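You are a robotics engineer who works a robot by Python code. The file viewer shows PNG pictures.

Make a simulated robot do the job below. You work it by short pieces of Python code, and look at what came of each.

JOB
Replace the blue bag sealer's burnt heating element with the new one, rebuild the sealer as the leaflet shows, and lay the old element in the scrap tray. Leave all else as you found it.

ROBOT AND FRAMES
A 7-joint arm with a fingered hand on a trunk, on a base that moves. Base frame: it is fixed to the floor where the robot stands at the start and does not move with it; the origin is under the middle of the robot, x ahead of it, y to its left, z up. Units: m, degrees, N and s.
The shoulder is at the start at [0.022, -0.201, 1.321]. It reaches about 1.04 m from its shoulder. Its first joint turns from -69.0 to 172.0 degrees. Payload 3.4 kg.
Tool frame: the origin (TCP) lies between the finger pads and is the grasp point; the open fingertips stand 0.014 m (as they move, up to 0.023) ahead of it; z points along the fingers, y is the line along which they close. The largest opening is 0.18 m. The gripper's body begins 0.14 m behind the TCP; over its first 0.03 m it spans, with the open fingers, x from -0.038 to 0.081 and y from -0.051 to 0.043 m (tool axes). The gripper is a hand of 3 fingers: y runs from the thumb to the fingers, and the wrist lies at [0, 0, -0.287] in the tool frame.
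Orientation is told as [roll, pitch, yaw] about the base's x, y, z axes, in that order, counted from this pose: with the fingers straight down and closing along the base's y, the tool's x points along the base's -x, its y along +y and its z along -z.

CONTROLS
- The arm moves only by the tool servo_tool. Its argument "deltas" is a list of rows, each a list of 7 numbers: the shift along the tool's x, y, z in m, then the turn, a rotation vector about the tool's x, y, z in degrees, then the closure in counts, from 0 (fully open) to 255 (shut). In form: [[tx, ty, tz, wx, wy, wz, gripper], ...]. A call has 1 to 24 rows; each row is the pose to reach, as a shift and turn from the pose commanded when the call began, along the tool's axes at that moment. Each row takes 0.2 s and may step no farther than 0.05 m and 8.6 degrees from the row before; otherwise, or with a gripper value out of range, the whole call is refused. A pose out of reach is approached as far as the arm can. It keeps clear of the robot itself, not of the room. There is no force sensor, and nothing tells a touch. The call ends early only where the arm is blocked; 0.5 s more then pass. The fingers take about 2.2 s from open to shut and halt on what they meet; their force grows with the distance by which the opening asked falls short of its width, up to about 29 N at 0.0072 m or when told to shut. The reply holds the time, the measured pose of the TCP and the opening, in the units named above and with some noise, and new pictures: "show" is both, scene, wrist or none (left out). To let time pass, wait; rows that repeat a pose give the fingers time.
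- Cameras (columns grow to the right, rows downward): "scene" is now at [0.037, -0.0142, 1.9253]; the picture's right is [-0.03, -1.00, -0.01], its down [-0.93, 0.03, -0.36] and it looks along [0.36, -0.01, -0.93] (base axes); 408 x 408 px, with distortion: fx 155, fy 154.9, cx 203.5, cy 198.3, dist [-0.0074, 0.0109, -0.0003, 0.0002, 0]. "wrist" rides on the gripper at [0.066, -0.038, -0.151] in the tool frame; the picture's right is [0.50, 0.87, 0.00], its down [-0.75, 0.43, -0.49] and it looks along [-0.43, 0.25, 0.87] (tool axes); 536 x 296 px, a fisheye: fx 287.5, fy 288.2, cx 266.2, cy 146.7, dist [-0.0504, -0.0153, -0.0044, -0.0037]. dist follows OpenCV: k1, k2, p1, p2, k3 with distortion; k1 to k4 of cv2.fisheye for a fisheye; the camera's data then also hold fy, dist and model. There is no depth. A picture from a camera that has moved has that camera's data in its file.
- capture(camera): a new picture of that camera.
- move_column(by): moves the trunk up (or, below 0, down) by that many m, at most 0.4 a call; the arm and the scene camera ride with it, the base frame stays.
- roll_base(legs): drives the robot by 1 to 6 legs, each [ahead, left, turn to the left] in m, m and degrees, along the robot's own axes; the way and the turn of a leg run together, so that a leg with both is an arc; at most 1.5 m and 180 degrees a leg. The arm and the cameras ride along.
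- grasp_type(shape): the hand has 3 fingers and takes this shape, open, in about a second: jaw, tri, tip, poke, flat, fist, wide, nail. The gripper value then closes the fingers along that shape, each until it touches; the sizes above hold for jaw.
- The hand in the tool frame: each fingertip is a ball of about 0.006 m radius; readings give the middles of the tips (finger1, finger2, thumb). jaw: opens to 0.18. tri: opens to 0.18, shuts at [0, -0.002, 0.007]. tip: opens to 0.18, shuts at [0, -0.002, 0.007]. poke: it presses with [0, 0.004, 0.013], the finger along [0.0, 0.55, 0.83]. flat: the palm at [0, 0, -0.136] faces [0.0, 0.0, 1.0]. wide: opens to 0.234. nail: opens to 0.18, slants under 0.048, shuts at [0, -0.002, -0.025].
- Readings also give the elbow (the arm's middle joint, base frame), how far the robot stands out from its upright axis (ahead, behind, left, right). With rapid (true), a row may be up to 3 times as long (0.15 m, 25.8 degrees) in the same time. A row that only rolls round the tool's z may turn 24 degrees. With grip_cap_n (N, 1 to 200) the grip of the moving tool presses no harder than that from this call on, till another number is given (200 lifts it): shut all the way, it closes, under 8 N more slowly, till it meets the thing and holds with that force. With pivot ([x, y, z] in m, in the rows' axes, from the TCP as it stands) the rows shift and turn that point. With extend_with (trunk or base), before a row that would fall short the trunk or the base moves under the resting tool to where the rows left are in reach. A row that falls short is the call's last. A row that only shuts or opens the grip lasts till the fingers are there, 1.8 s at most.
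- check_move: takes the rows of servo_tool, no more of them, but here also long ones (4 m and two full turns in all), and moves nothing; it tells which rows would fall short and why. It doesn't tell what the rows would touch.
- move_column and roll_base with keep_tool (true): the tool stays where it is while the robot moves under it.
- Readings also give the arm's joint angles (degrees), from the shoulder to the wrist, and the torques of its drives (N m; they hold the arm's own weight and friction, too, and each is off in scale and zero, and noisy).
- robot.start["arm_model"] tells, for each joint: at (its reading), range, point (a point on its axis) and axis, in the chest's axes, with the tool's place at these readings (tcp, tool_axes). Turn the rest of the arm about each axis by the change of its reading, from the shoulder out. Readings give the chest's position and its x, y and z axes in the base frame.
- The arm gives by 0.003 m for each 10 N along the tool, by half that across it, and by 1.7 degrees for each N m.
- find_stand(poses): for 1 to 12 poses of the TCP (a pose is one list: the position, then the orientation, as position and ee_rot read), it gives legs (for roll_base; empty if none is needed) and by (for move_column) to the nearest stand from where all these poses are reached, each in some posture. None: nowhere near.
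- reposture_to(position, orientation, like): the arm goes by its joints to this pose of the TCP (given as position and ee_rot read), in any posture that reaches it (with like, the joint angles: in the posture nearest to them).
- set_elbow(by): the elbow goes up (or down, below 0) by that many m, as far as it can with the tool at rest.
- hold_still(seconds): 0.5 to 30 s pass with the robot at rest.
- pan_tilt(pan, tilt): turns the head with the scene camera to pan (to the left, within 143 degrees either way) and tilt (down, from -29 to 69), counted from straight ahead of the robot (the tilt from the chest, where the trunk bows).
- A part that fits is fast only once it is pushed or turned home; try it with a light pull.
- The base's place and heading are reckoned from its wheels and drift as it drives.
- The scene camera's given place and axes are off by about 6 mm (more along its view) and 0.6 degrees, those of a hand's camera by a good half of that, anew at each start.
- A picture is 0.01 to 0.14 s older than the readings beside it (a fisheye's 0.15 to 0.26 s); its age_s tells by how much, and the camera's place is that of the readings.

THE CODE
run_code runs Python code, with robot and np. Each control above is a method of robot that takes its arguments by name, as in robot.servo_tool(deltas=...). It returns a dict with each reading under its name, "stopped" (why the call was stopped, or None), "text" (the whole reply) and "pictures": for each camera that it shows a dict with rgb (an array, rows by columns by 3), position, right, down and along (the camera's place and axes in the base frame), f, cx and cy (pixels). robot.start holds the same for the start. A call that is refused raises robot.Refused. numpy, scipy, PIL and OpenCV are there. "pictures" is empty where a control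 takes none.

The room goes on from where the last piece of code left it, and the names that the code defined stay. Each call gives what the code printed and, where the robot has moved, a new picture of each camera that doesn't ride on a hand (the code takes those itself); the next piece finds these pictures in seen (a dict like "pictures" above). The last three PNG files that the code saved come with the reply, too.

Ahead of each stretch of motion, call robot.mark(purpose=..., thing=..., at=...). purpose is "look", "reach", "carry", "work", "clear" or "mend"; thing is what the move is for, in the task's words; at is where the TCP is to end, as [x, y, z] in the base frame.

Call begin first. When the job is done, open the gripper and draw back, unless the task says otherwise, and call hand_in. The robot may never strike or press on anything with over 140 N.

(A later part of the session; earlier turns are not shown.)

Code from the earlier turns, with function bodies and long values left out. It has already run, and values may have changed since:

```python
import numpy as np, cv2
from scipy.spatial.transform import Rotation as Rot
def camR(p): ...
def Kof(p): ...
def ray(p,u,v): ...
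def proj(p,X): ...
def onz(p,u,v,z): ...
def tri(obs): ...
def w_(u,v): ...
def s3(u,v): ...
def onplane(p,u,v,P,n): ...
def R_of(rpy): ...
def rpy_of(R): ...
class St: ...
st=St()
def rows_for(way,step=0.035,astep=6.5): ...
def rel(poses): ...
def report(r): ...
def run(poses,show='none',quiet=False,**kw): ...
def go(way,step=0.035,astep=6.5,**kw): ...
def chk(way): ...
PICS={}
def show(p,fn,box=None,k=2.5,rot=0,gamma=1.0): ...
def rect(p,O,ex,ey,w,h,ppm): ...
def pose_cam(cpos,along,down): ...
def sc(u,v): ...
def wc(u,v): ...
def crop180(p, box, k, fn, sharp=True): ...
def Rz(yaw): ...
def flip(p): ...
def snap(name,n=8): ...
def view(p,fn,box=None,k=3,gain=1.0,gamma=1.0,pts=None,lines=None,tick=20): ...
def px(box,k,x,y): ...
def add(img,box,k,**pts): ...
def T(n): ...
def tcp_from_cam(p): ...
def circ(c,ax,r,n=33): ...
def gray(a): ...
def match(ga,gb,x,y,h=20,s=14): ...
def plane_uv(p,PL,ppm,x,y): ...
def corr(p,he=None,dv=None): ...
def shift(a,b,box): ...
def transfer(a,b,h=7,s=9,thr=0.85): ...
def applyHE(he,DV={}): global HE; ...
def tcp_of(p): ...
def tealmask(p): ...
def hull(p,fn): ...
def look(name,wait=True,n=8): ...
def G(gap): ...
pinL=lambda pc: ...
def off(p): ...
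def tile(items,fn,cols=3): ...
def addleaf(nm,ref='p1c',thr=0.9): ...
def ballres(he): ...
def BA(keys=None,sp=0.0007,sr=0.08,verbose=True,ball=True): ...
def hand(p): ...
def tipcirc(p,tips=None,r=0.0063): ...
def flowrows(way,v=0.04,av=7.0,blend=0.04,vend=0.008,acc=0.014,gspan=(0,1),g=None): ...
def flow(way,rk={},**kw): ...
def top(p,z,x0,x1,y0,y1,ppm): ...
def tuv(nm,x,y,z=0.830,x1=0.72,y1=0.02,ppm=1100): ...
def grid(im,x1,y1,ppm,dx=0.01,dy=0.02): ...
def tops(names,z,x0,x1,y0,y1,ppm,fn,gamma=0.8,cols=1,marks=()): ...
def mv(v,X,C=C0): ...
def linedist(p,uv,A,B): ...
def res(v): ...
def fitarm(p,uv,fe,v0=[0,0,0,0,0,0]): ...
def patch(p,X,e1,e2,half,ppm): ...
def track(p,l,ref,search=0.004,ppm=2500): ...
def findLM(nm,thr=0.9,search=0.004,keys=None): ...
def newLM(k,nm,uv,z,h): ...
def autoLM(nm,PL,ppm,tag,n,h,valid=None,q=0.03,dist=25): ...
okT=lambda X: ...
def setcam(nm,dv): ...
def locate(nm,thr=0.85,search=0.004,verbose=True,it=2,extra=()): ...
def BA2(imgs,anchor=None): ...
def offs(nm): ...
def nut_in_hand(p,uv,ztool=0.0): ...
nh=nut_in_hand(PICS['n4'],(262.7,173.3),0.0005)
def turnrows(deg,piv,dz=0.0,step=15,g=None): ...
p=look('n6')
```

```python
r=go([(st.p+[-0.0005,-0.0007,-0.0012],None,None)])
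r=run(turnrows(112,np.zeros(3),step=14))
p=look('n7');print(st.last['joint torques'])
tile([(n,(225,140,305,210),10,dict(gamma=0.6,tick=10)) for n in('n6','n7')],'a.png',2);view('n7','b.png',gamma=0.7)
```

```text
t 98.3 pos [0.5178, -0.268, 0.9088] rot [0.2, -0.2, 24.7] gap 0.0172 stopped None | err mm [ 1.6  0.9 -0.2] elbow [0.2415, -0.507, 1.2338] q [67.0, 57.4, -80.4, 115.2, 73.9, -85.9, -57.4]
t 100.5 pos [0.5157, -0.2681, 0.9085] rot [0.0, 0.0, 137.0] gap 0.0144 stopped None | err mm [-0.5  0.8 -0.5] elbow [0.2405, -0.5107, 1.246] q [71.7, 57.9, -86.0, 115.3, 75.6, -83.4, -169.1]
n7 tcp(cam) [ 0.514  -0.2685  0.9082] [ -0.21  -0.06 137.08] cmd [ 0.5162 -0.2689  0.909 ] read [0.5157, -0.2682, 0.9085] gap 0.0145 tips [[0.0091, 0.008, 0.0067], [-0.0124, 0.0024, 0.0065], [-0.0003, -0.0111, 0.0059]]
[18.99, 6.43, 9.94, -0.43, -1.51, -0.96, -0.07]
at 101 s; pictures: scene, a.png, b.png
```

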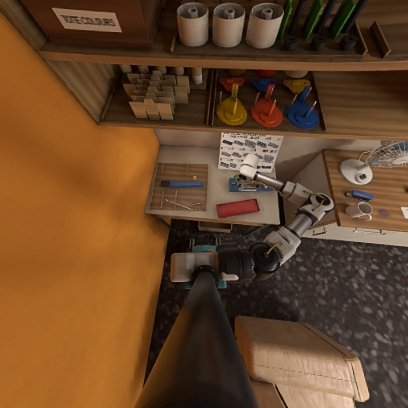

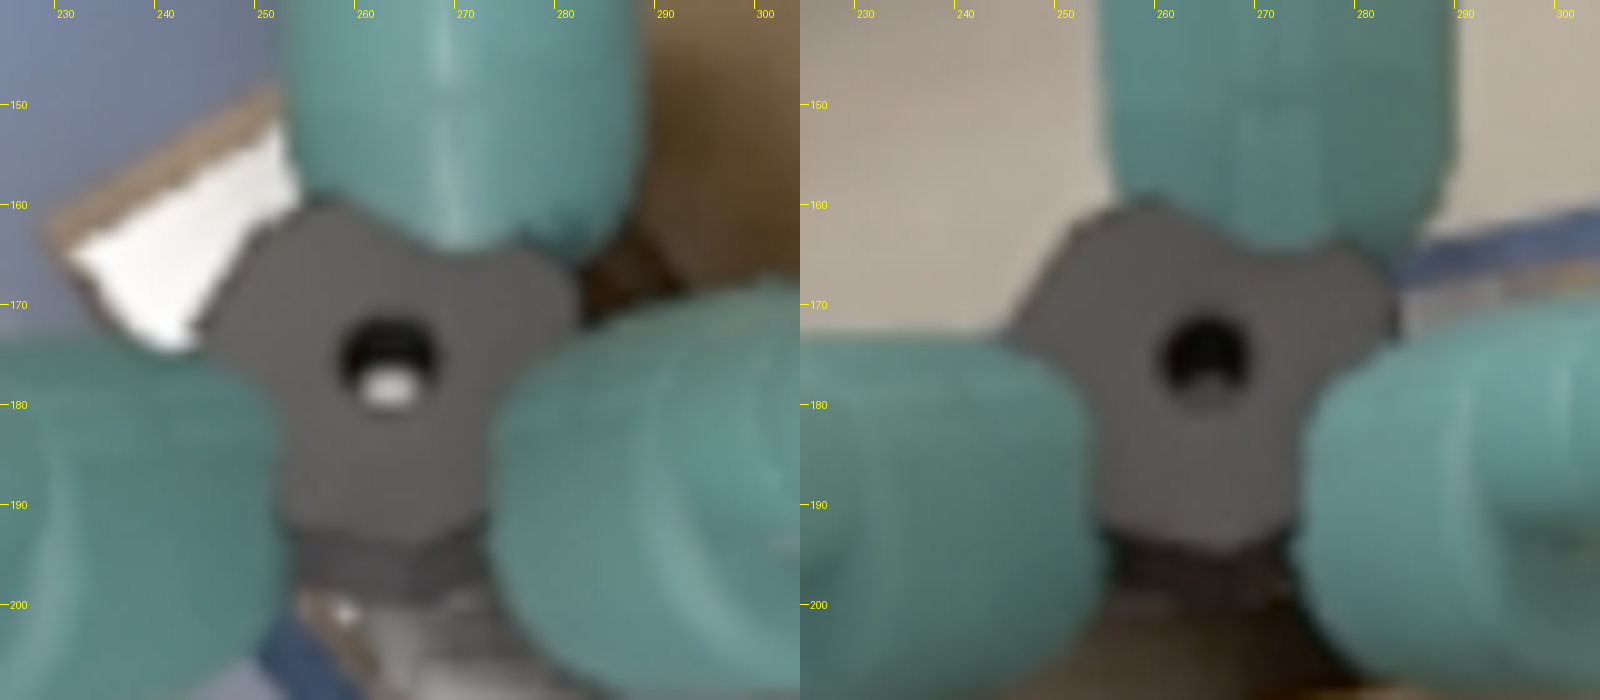

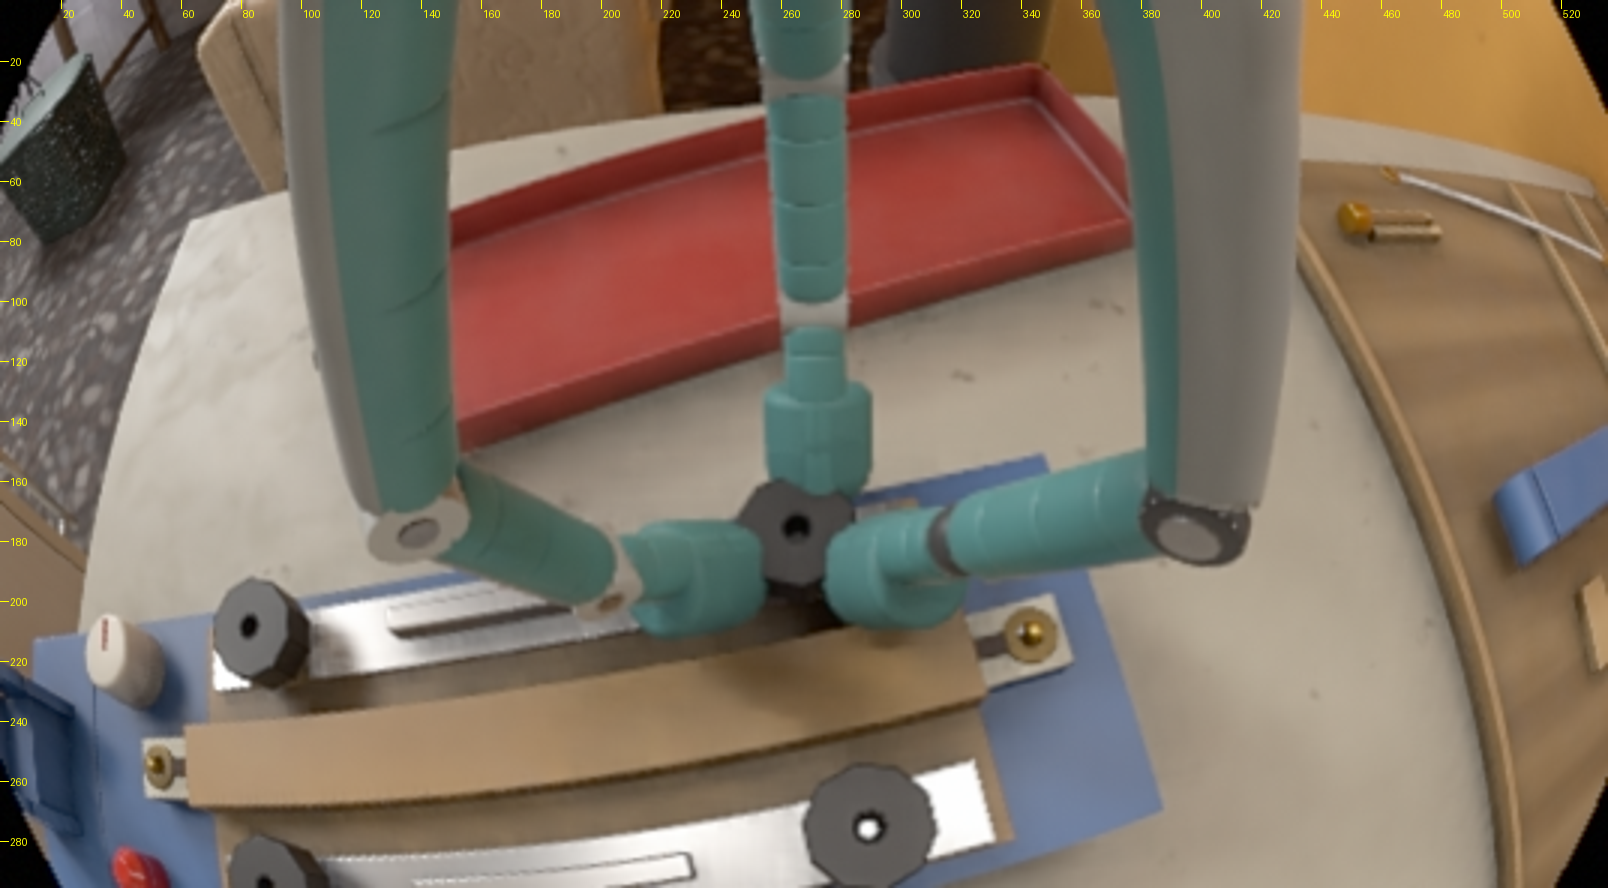

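```python
r=go([(st.p+[0,0,0.003],None,None)],step=0.0015)
p=look('n8');print(st.last['joint torques'])
tile([(n,(225,140,305,210),10,dict(gamma=0.6,tick=10)) for n in('n7','n8')],'a.png',2)
print('sealer',shift(PICS['n7'],p,(325,190,365,230)),'table',shift(PICS['n7'],p,(300,95,375,135)),'nut',shift(PICS['n7'],p,(254,165,275,190)))
```

```text
t 101.5 pos [0.5157, -0.2681, 0.9088] rot [0.0, 0.0, 137.0] gap 0.0143 stopped None | err mm [-0.5  0.8 -3.2] elbow [0.2464, -0.507, 1.2491] q [71.7, 57.9, -86.0, 115.4, 75.7, -83.5, -169.1]
n8 tcp(cam) [ 0.5148 -0.269   0.9081] [ -0.12  -0.15 137.05] cmd [ 0.5162 -0.2689  0.912 ] read [0.5153, -0.2681, 0.9089] gap 0.0143 tips [[0.0104, 0.0078, 0.0075], [-0.0124, 0.0024, 0.0065], [-0.0003, -0.0111, 0.0059]]
[21.44, 6.02, 12.17, 0.48, -1.67, -0.83, -0.02]
sealer (array([-0.2446, -0.0427], dtype=float32), 0.9861418782540642) table (array([0.0649, 0.2714], dtype=float32), 0.9772086702216589) nut (array([-0.201 ,  0.2312], dtype=float32), 0.960541596672835)
at 102 s; pictures: scene, a.png
```

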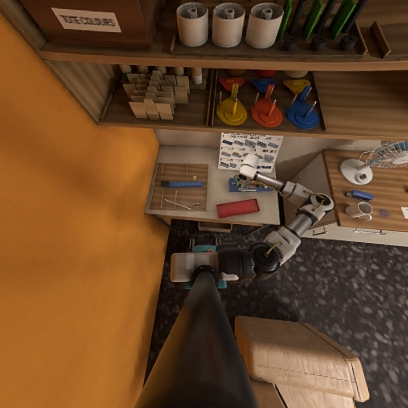

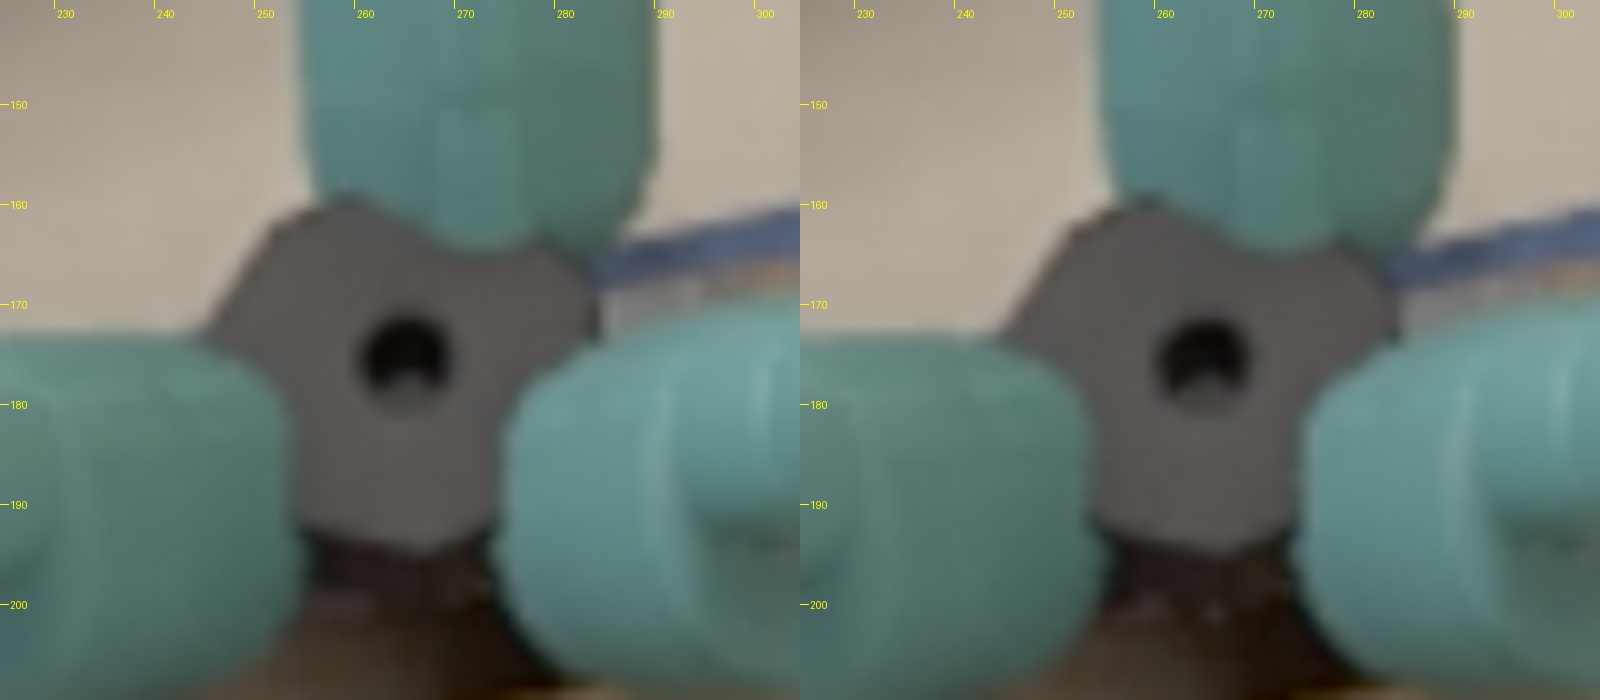

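```python
def yaw_now(): return -33-st.last['joint angles'][6]
def rewind(deg,lift=0.006,dxy=(0,0),dz=0.0,step=22):
    ps=[(st.p+[0,0,lift],st.R,st.g)]
    n=int(np.ceil(abs(deg)/step));R0_=st.R.copy()
    for i in range(1,n+1): ps.append((st.p+[0,0,lift],Rot.from_euler('z',deg*i/n,degrees=True).as_matrix()@R0_,st.g))
    ps.append((st.p+[dxy[0],dxy[1],lift*0.4+dz],ps[-1][1],st.g));ps.append((st.p+[dxy[0],dxy[1],dz],ps[-1][1],st.g))
    return ps
r=go([(st.p+[0,0,-0.003],None,None)])
r=go([(None,None,G(0.032))])
r=run(rewind(-338))
p=look('n9');view('n9','a.png',gamma=0.7)
tile([(n,(225,140,305,210),10,dict(gamma=0.6,tick=10)) for n in('n2','n9')],'b.png',2)
```

```text
t 102.4 pos [0.5154, -0.2681, 0.9088] rot [0.0, -0.1, 137.0] gap 0.0143 stopped None | err mm [-0.8  0.8 -0.2] elbow [0.2464, -0.507, 1.2491] q [71.7, 57.8, -86.0, 115.3, 75.7, -83.5, -169.0]
t 103.9 pos [0.5159, -0.2674, 0.91] rot [0.0, 0.0, 136.9] gap 0.0305 stopped None | err mm [-0.3  1.5  1. ] elbow [0.2451, -0.5105, 1.248] q [71.7, 57.7, -85.9, 115.1, 75.7, -83.6, -169.1]
t 108.2 pos [0.5167, -0.268, 0.9102] rot [-0.1, 0.1, 158.7] gap 0.0314 stopped None | err mm [0.5 0.9 1.2] elbow [0.2273, -0.4982, 1.1868] q [54.9, 55.0, -65.2, 115.2, 69.5, -93.4, 166.5]
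n9 tcp(cam) [ 0.5167 -0.2698  0.9088] [ -0.12   0.31 158.84] cmd [ 0.5162 -0.2689  0.909 ] read [0.5165, -0.2678, 0.91] gap 0.0314 tips [[0.0185, 0.0113, 0.0065], [-0.0184, 0.0109, 0.0073], [0.0005, -0.0219, 0.0072]]
at 109 s; pictures: scene, a.png, b.png
```

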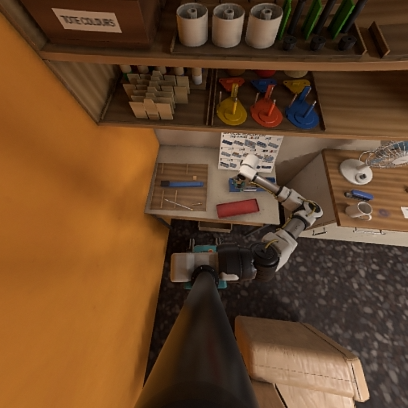

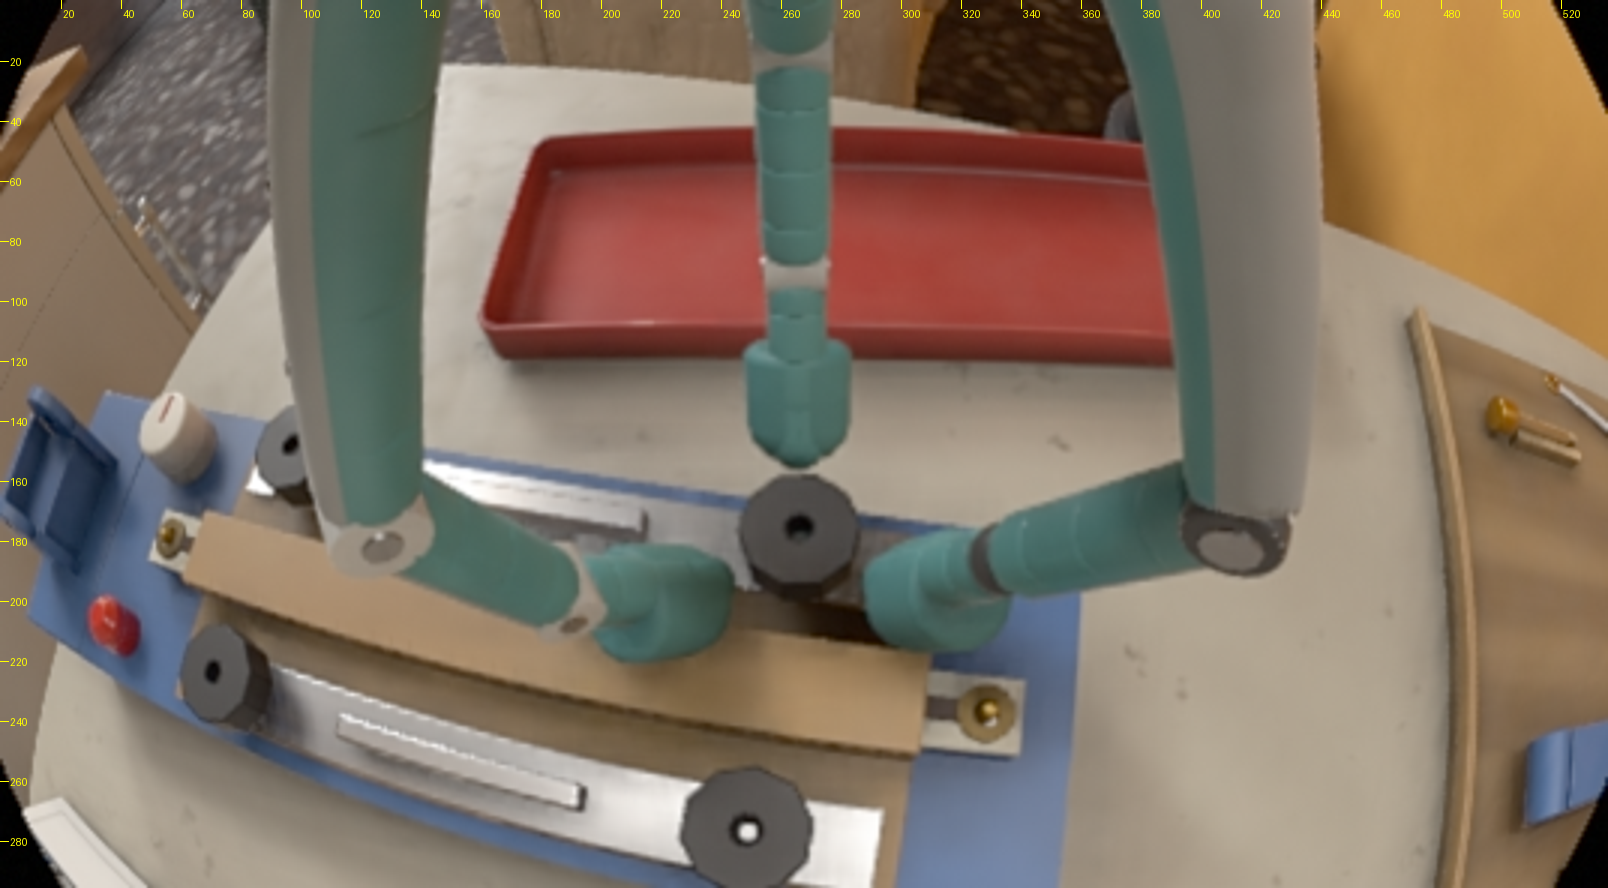

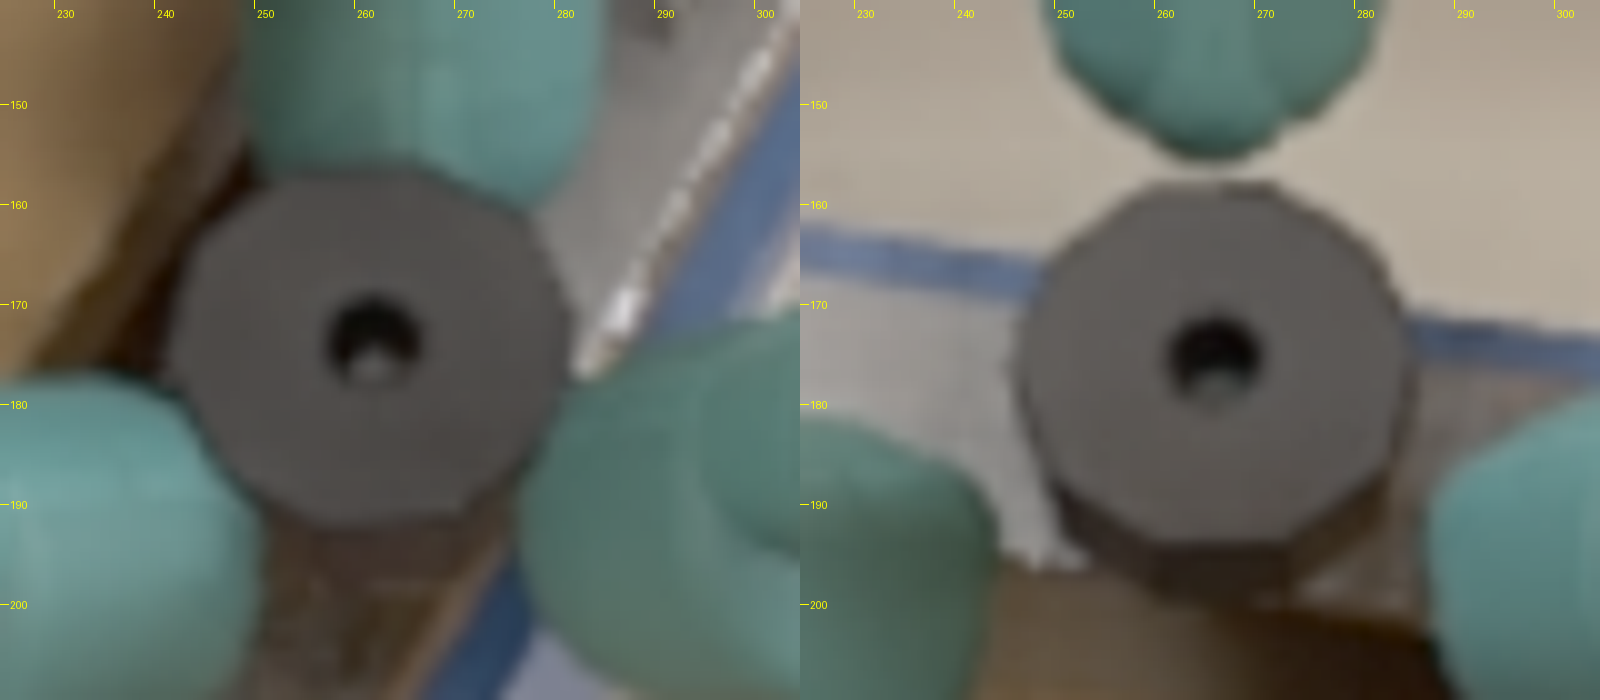

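```python
r=go([(None,None,255)],grip_cap_n=8)
print(r['joint torques'])
r=go([(st.p+[0,0,0.0015],None,None)]);print(r['joint torques'])
for i in range(3):
    r=run(turnrows(112,np.zeros(3),step=16));print(r['joint torques'])
p=look('n10');print(st.last['joint torques'])
tile([(n,(225,140,305,210),10,dict(gamma=0.6,tick=10)) for n in('n8','n10')],'a.png',2);view('n10','b.png',gamma=0.7)
```

```text
t 109.7 pos [0.5169, -0.2678, 0.9098] rot [-0.1, 0.2, 158.8] gap 0.0217 stopped None | err mm [0.7 1.1 0.8] elbow [0.2321, -0.4987, 1.1913] q [54.9, 54.9, -65.2, 115.2, 69.5, -93.4, 166.5]
[17.43, 5.88, 9.33, 1.84, -0.78, -0.14, 0.0]
t 110.2 pos [0.5166, -0.2678, 0.9101] rot [-0.1, 0.2, 158.8] gap 0.0217 stopped None | err mm [ 0.4  1.1 -0.4] elbow [0.2301, -0.5018, 1.1865] q [54.9, 55.0, -65.2, 115.3, 69.5, -93.4, 166.5]
[18.35, 6.76, 10.03, 2.43, -0.51, -0.46, 0.0]
t 112.1 pos [0.5164, -0.269, 0.9099] rot [-0.1, 0.1, -88.7] gap 0.0205 stopped None | err mm [ 0.2 -0.1 -0.6] elbow [0.237, -0.5052, 1.2122] q [62.0, 56.6, -73.8, 115.1, 72.5, -89.3, 55.3]
[19.66, 5.23, 10.69, 1.47, -0.85, 0.31, -0.07]
t 114.0 pos [0.5164, -0.2678, 0.9112] rot [0.0, -0.1, 23.1] gap 0.0205 stopped None | err mm [0.2 1.1 0.7] elbow [0.2401, -0.5075, 1.2304] q [66.6, 57.3, -79.7, 115.2, 73.9, -86.5, -55.8]
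[18.3, 5.3, 9.81, 1.44, -0.2, -0.41, 0.0]
t 115.9 pos [0.5153, -0.2667, 0.9104] rot [0.0, -0.1, 134.9] gap 0.0204 stopped None | err mm [-0.9  2.2 -0.1] elbow [0.2465, -0.5086, 1.2539] q [73.7, 58.0, -88.0, 115.6, 76.3, -82.9, -166.6]
[18.21, 5.09, 10.0, 0.04, -1.34, -0.61, -0.1]
n10 tcp(cam) [ 0.5155 -0.2692  0.9102] [ -0.04   0.07 134.91] cmd [ 0.5162 -0.2689  0.9105] read [0.5153, -0.2668, 0.9104] gap 0.0204 tips [[0.0124, 0.0077, 0.0073], [-0.0118, 0.0073, 0.0057], [0.0, -0.0154, 0.0065]]
[18.56, 5.25, 9.86, -0.44, -1.34, -0.64, 0.0]
at 116 s; pictures: scene, a.png, b.png
```

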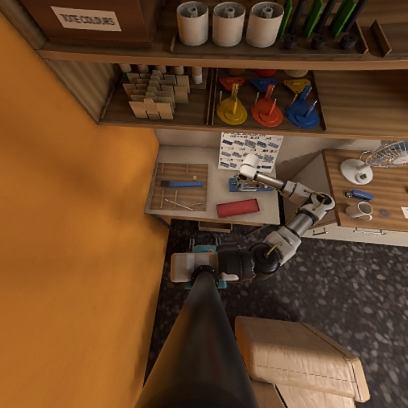

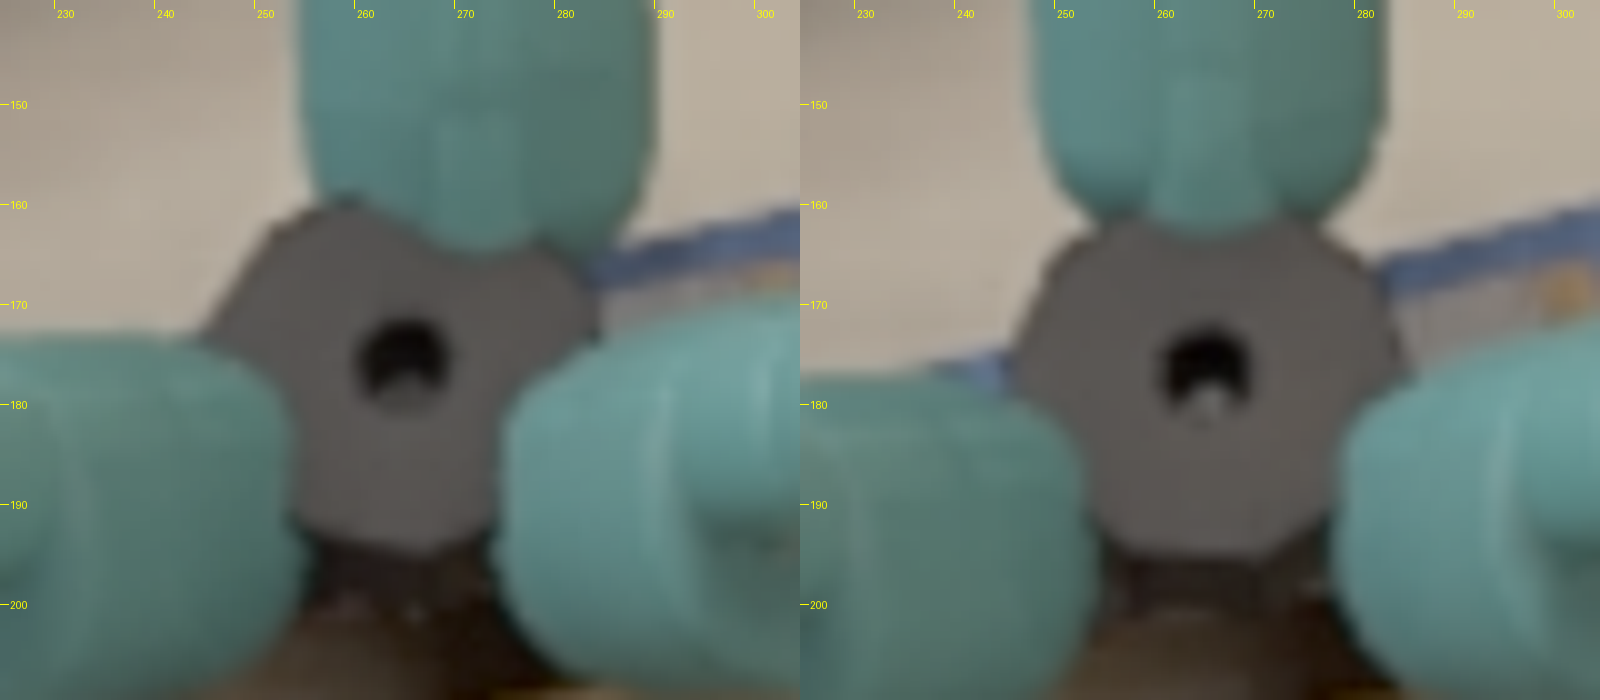

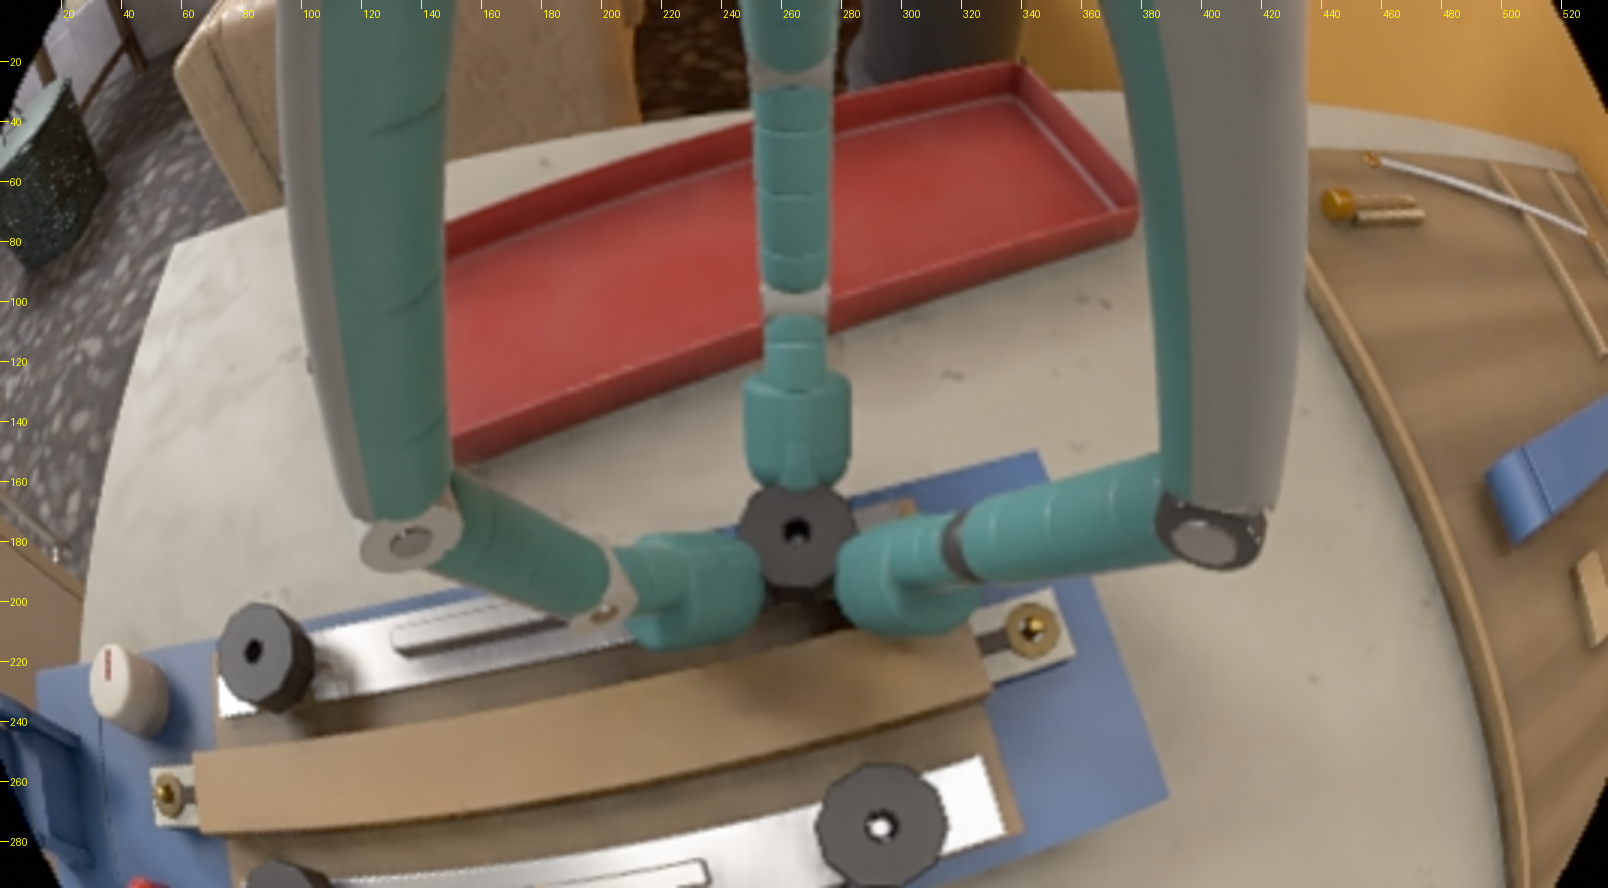

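```python
r=go([(st.p+[0,0,0.003],None,None)],step=0.0015)
p=look('n11');print(st.last['joint torques'])
tile([(n,(245,155,285,200),18,dict(gamma=0.55,tick=5)) for n in('n2','n8','n10','n11')],'a.png',2)
```

```text
t 117.0 pos [0.5154, -0.2669, 0.9109] rot [0.0, -0.2, 134.9] gap 0.0209 stopped None | err mm [-0.8  2.  -2.6] elbow [0.2465, -0.5086, 1.2539] q [73.7, 58.1, -88.0, 115.7, 76.5, -83.0, -166.6]
n11 tcp(cam) [ 0.5155 -0.2694  0.9108] [  0.01  -0.02 134.94] cmd [ 0.5162 -0.2689  0.9135] read [0.5147, -0.2676, 0.9118] gap 0.0209 tips [[0.0124, 0.0077, 0.0073], [-0.0118, 0.0073, 0.0057], [0.0, -0.0154, 0.0065]]
[20.51, 5.51, 11.73, 0.52, -1.51, -0.96, 0.0]
at 118 s; pictures: scene, a.png
```

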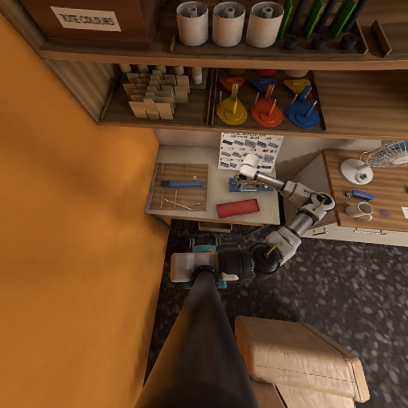

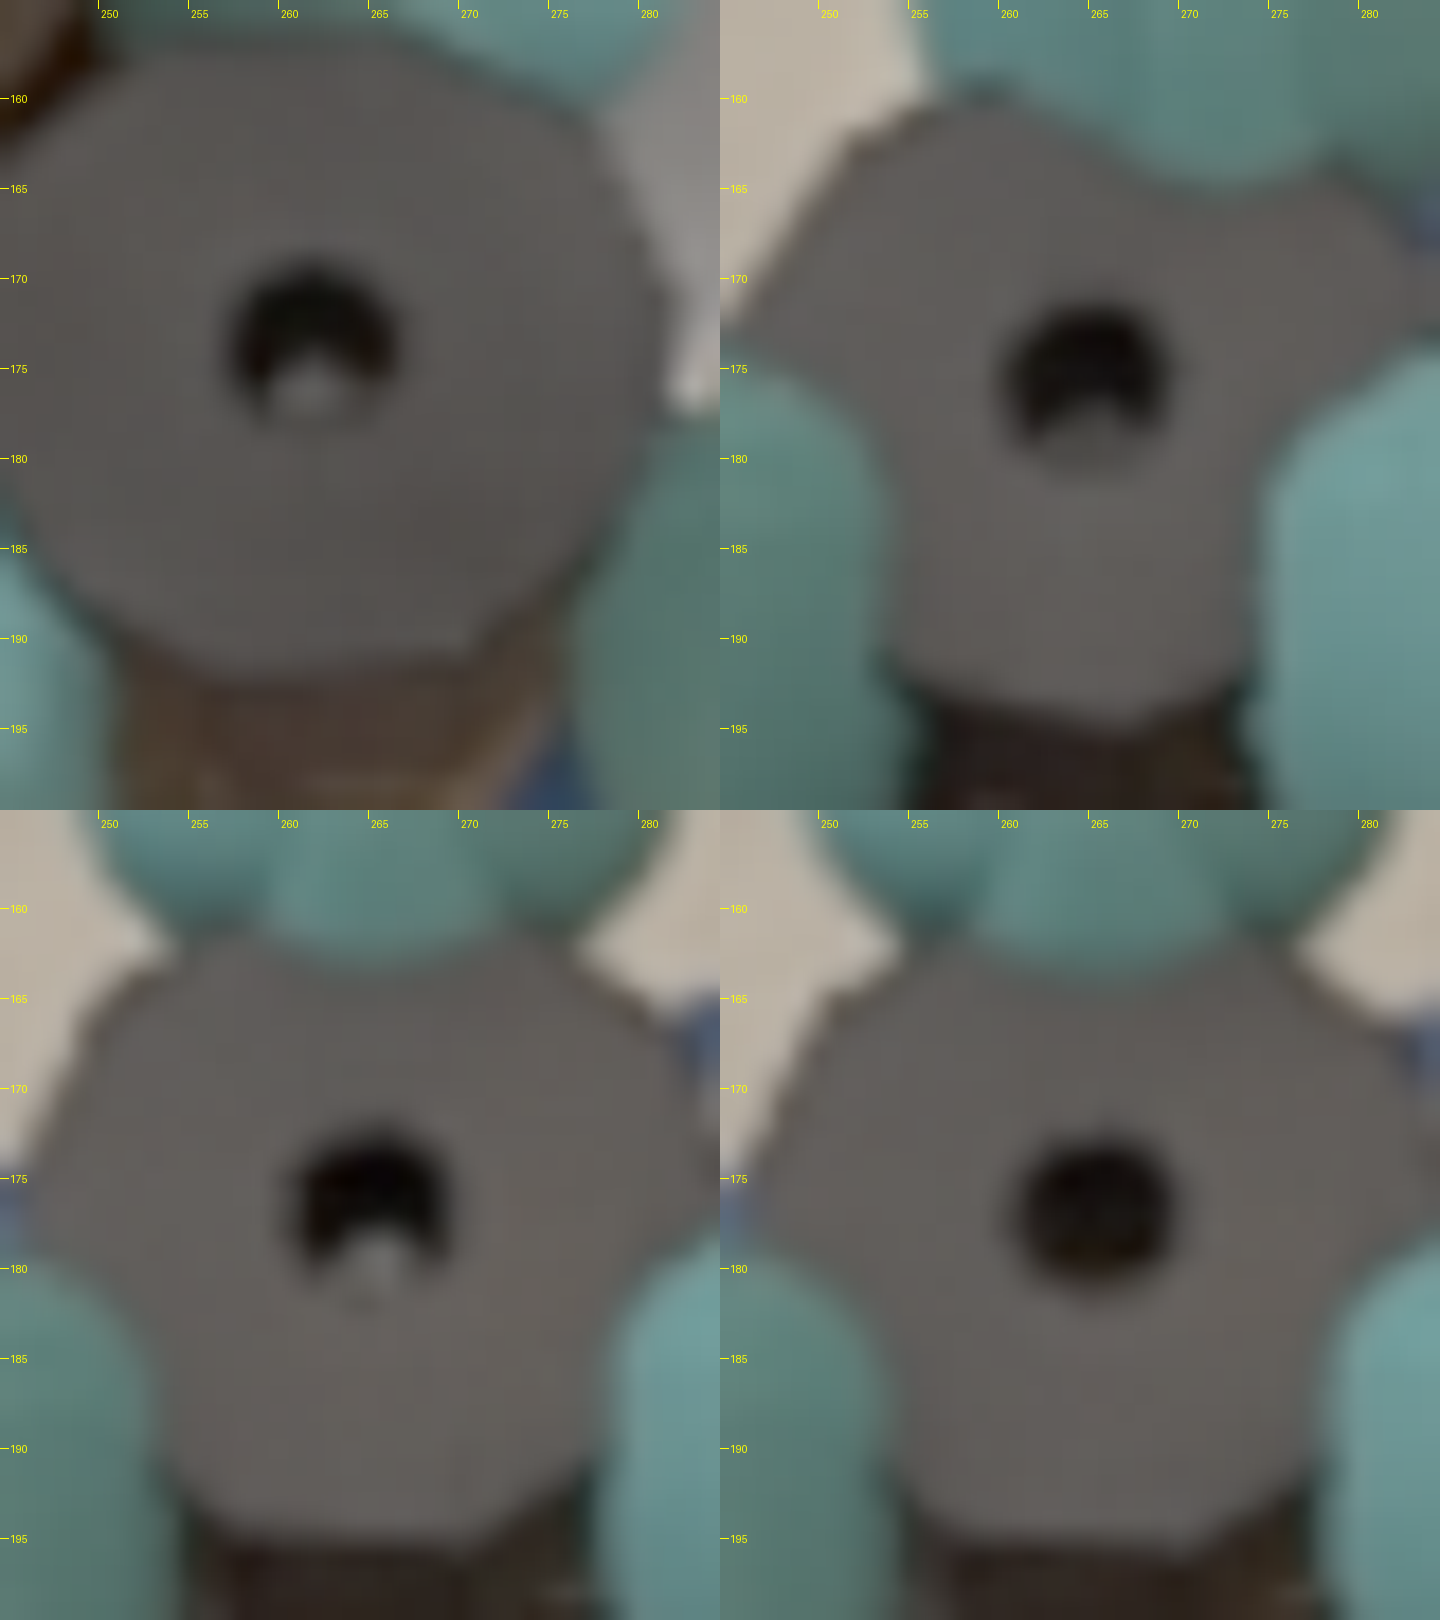

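```python
a,b=PICS['n10'],PICS['n11']
print('post',shift(a,b,(325,190,365,230)),'BL nut',shift(a,b,(270,250,340,294)),'FR nut',shift(a,b,(25,195,110,245)),'table',shift(a,b,(300,110,375,135)),'tray',shift(a,b,(300,15,370,90)),'nut',shift(a,b,(254,165,275,198)))
tile([(n,(200,130,400,296),4,dict(gamma=0.6)) for n in('n10','n11')],'a.png',2)
```

```text
post (array([0.0775, 0.2522], dtype=float32), 0.9831699562818784) BL nut (array([0.1086, 0.0702], dtype=float32), 0.9983769484726847) FR nut (array([0.5444, 0.1465], dtype=float32), 0.9979061871634802) table (array([-2.0173, -0.453 ], dtype=float32), 0.939889112569376) tray (array([-0.0024,  0.6457], dtype=float32), 0.9978470109801929) nut (array([0.3475, 0.8069], dtype=float32), 0.9262710291116857)
at 118 s; pictures: a.png
```

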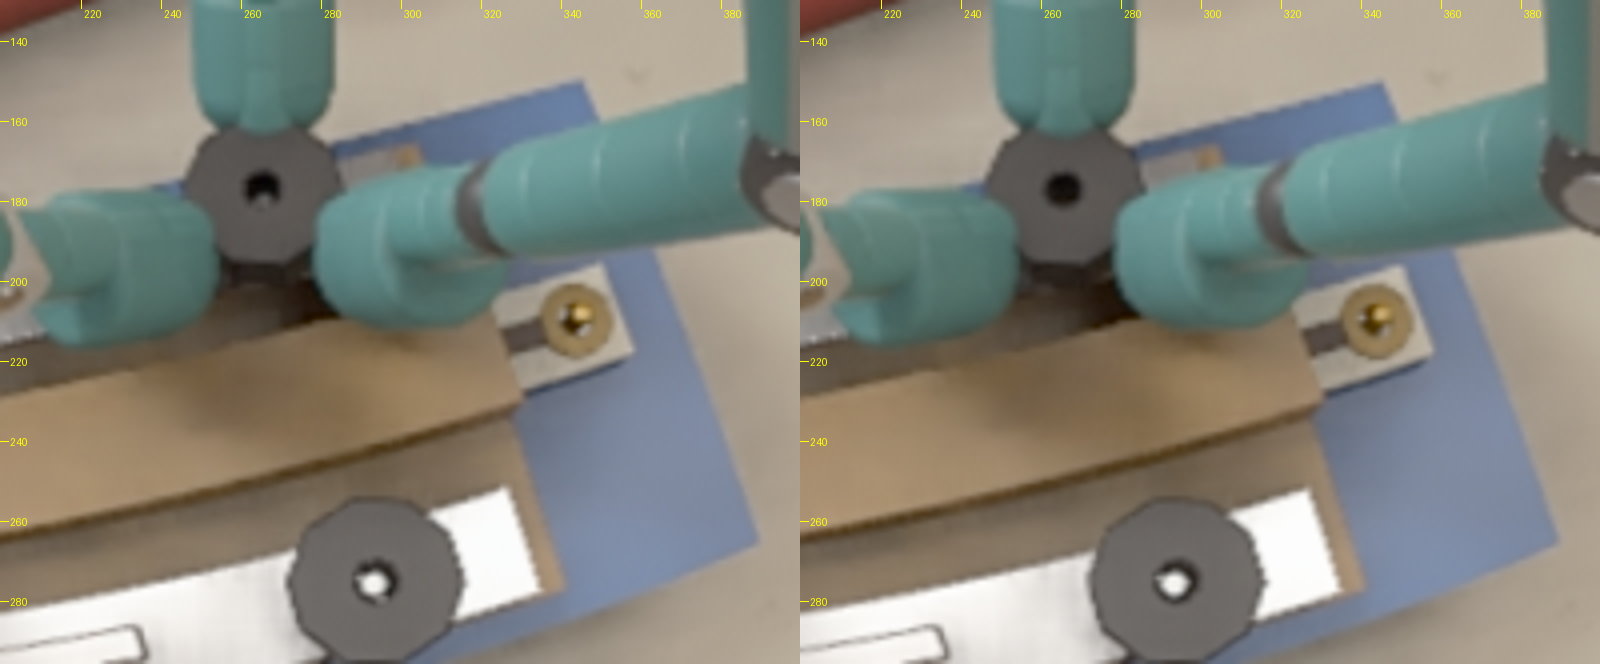

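```python
r=go([(st.p+[0,0,-0.0045],None,None)],quiet=True)
r=go([(None,None,G(0.032))],quiet=True)
r=run(rewind(-336))
p=look('n12')
r=go([(None,None,255)],grip_cap_n=8)
r=go([(st.p+[0,0,0.002],None,None)],quiet=True);print(r['joint torques'])
for i in range(2):
    r=run(turnrows(168,np.zeros(3),step=21,dz=0.0004));print(r['joint torques'])
r=go([(st.p+[0,0,0.002],None,None)])
p=look('n13');print(st.last['joint torques'])
tile([(n,(245,155,285,200),18,dict(gamma=0.55,tick=5)) for n in('n9','n12','n10','n13')],'a.png',2);view('n13','b.png',gamma=0.7)
```

```text
t 123.7 pos [0.5143, -0.2687, 0.9099] rot [0.3, -0.1, 159.1] gap 0.034 stopped None | err mm [-1.9  0.2  0.9] elbow [0.2319, -0.4981, 1.1936] q [55.7, 54.9, -66.2, 114.8, 70.0, -93.3, 166.1]
n12 tcp(cam) [ 0.515  -0.2708  0.9088] [  0.13  -0.08 159.14] cmd [ 0.5162 -0.2689  0.909 ] read [0.5143, -0.2688, 0.9098] gap 0.034 tips [[0.0197, 0.0108, 0.0072], [-0.0198, 0.0109, 0.0069], [-0.0003, -0.0223, 0.0071]]
t 125.4 pos [0.5145, -0.2692, 0.9096] rot [0.3, -0.1, 159.1] gap 0.0231 stopped None | err mm [-1.7 -0.3  0.6] elbow [0.2319, -0.4981, 1.1936] q [55.7, 55.0, -66.2, 114.8, 70.0, -93.2, 166.1]
[19.06, 6.38, 10.53, 2.59, -0.71, -0.07, -0.03]
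t 127.9 pos [0.5167, -0.2672, 0.9113] rot [0.3, -0.1, -33.2] gap 0.0213 stopped None | err mm [ 0.5  1.7 -0.1] elbow [0.2373, -0.509, 1.2247] q [65.6, 57.2, -78.1, 115.6, 73.6, -87.2, 0.5]
[18.09, 6.01, 10.04, 1.71, -0.63, -0.66, -0.04]
t 130.0 pos [0.5151, -0.2693, 0.9106] rot [-0.1, -0.1, 135.3] gap 0.0213 stopped None | err mm [-1.1 -0.4 -1.2] elbow [0.2446, -0.5108, 1.2538] q [72.4, 57.9, -86.8, 115.4, 75.8, -83.5, -167.1]
[20.79, 3.26, 12.37, 0.74, -1.95, 0.85, -0.09]
t 130.6 pos [0.5166, -0.2684, 0.9116] rot [-0.1, -0.1, 135.3] gap 0.0213 stopped None | err mm [ 0.4  0.5 -2.2] elbow [0.2425, -0.511, 1.2506] q [72.5, 57.8, -86.7, 115.4, 75.9, -83.6, -167.0]
n13 tcp(cam) [ 0.5163 -0.2709  0.9116] [ -0.1    0.13 134.98] cmd [ 0.5162 -0.2689  0.9138] read [0.517, -0.2682, 0.9119] gap 0.0212 tips [[0.0121, 0.0072, 0.0079], [-0.013, 0.0067, 0.0062], [0.0, -0.0161, 0.0069]]
[22.55, 2.95, 13.99, 1.69, -1.71, 0.51, 0.03]
at 131 s; pictures: scene, a.png, b.png
```

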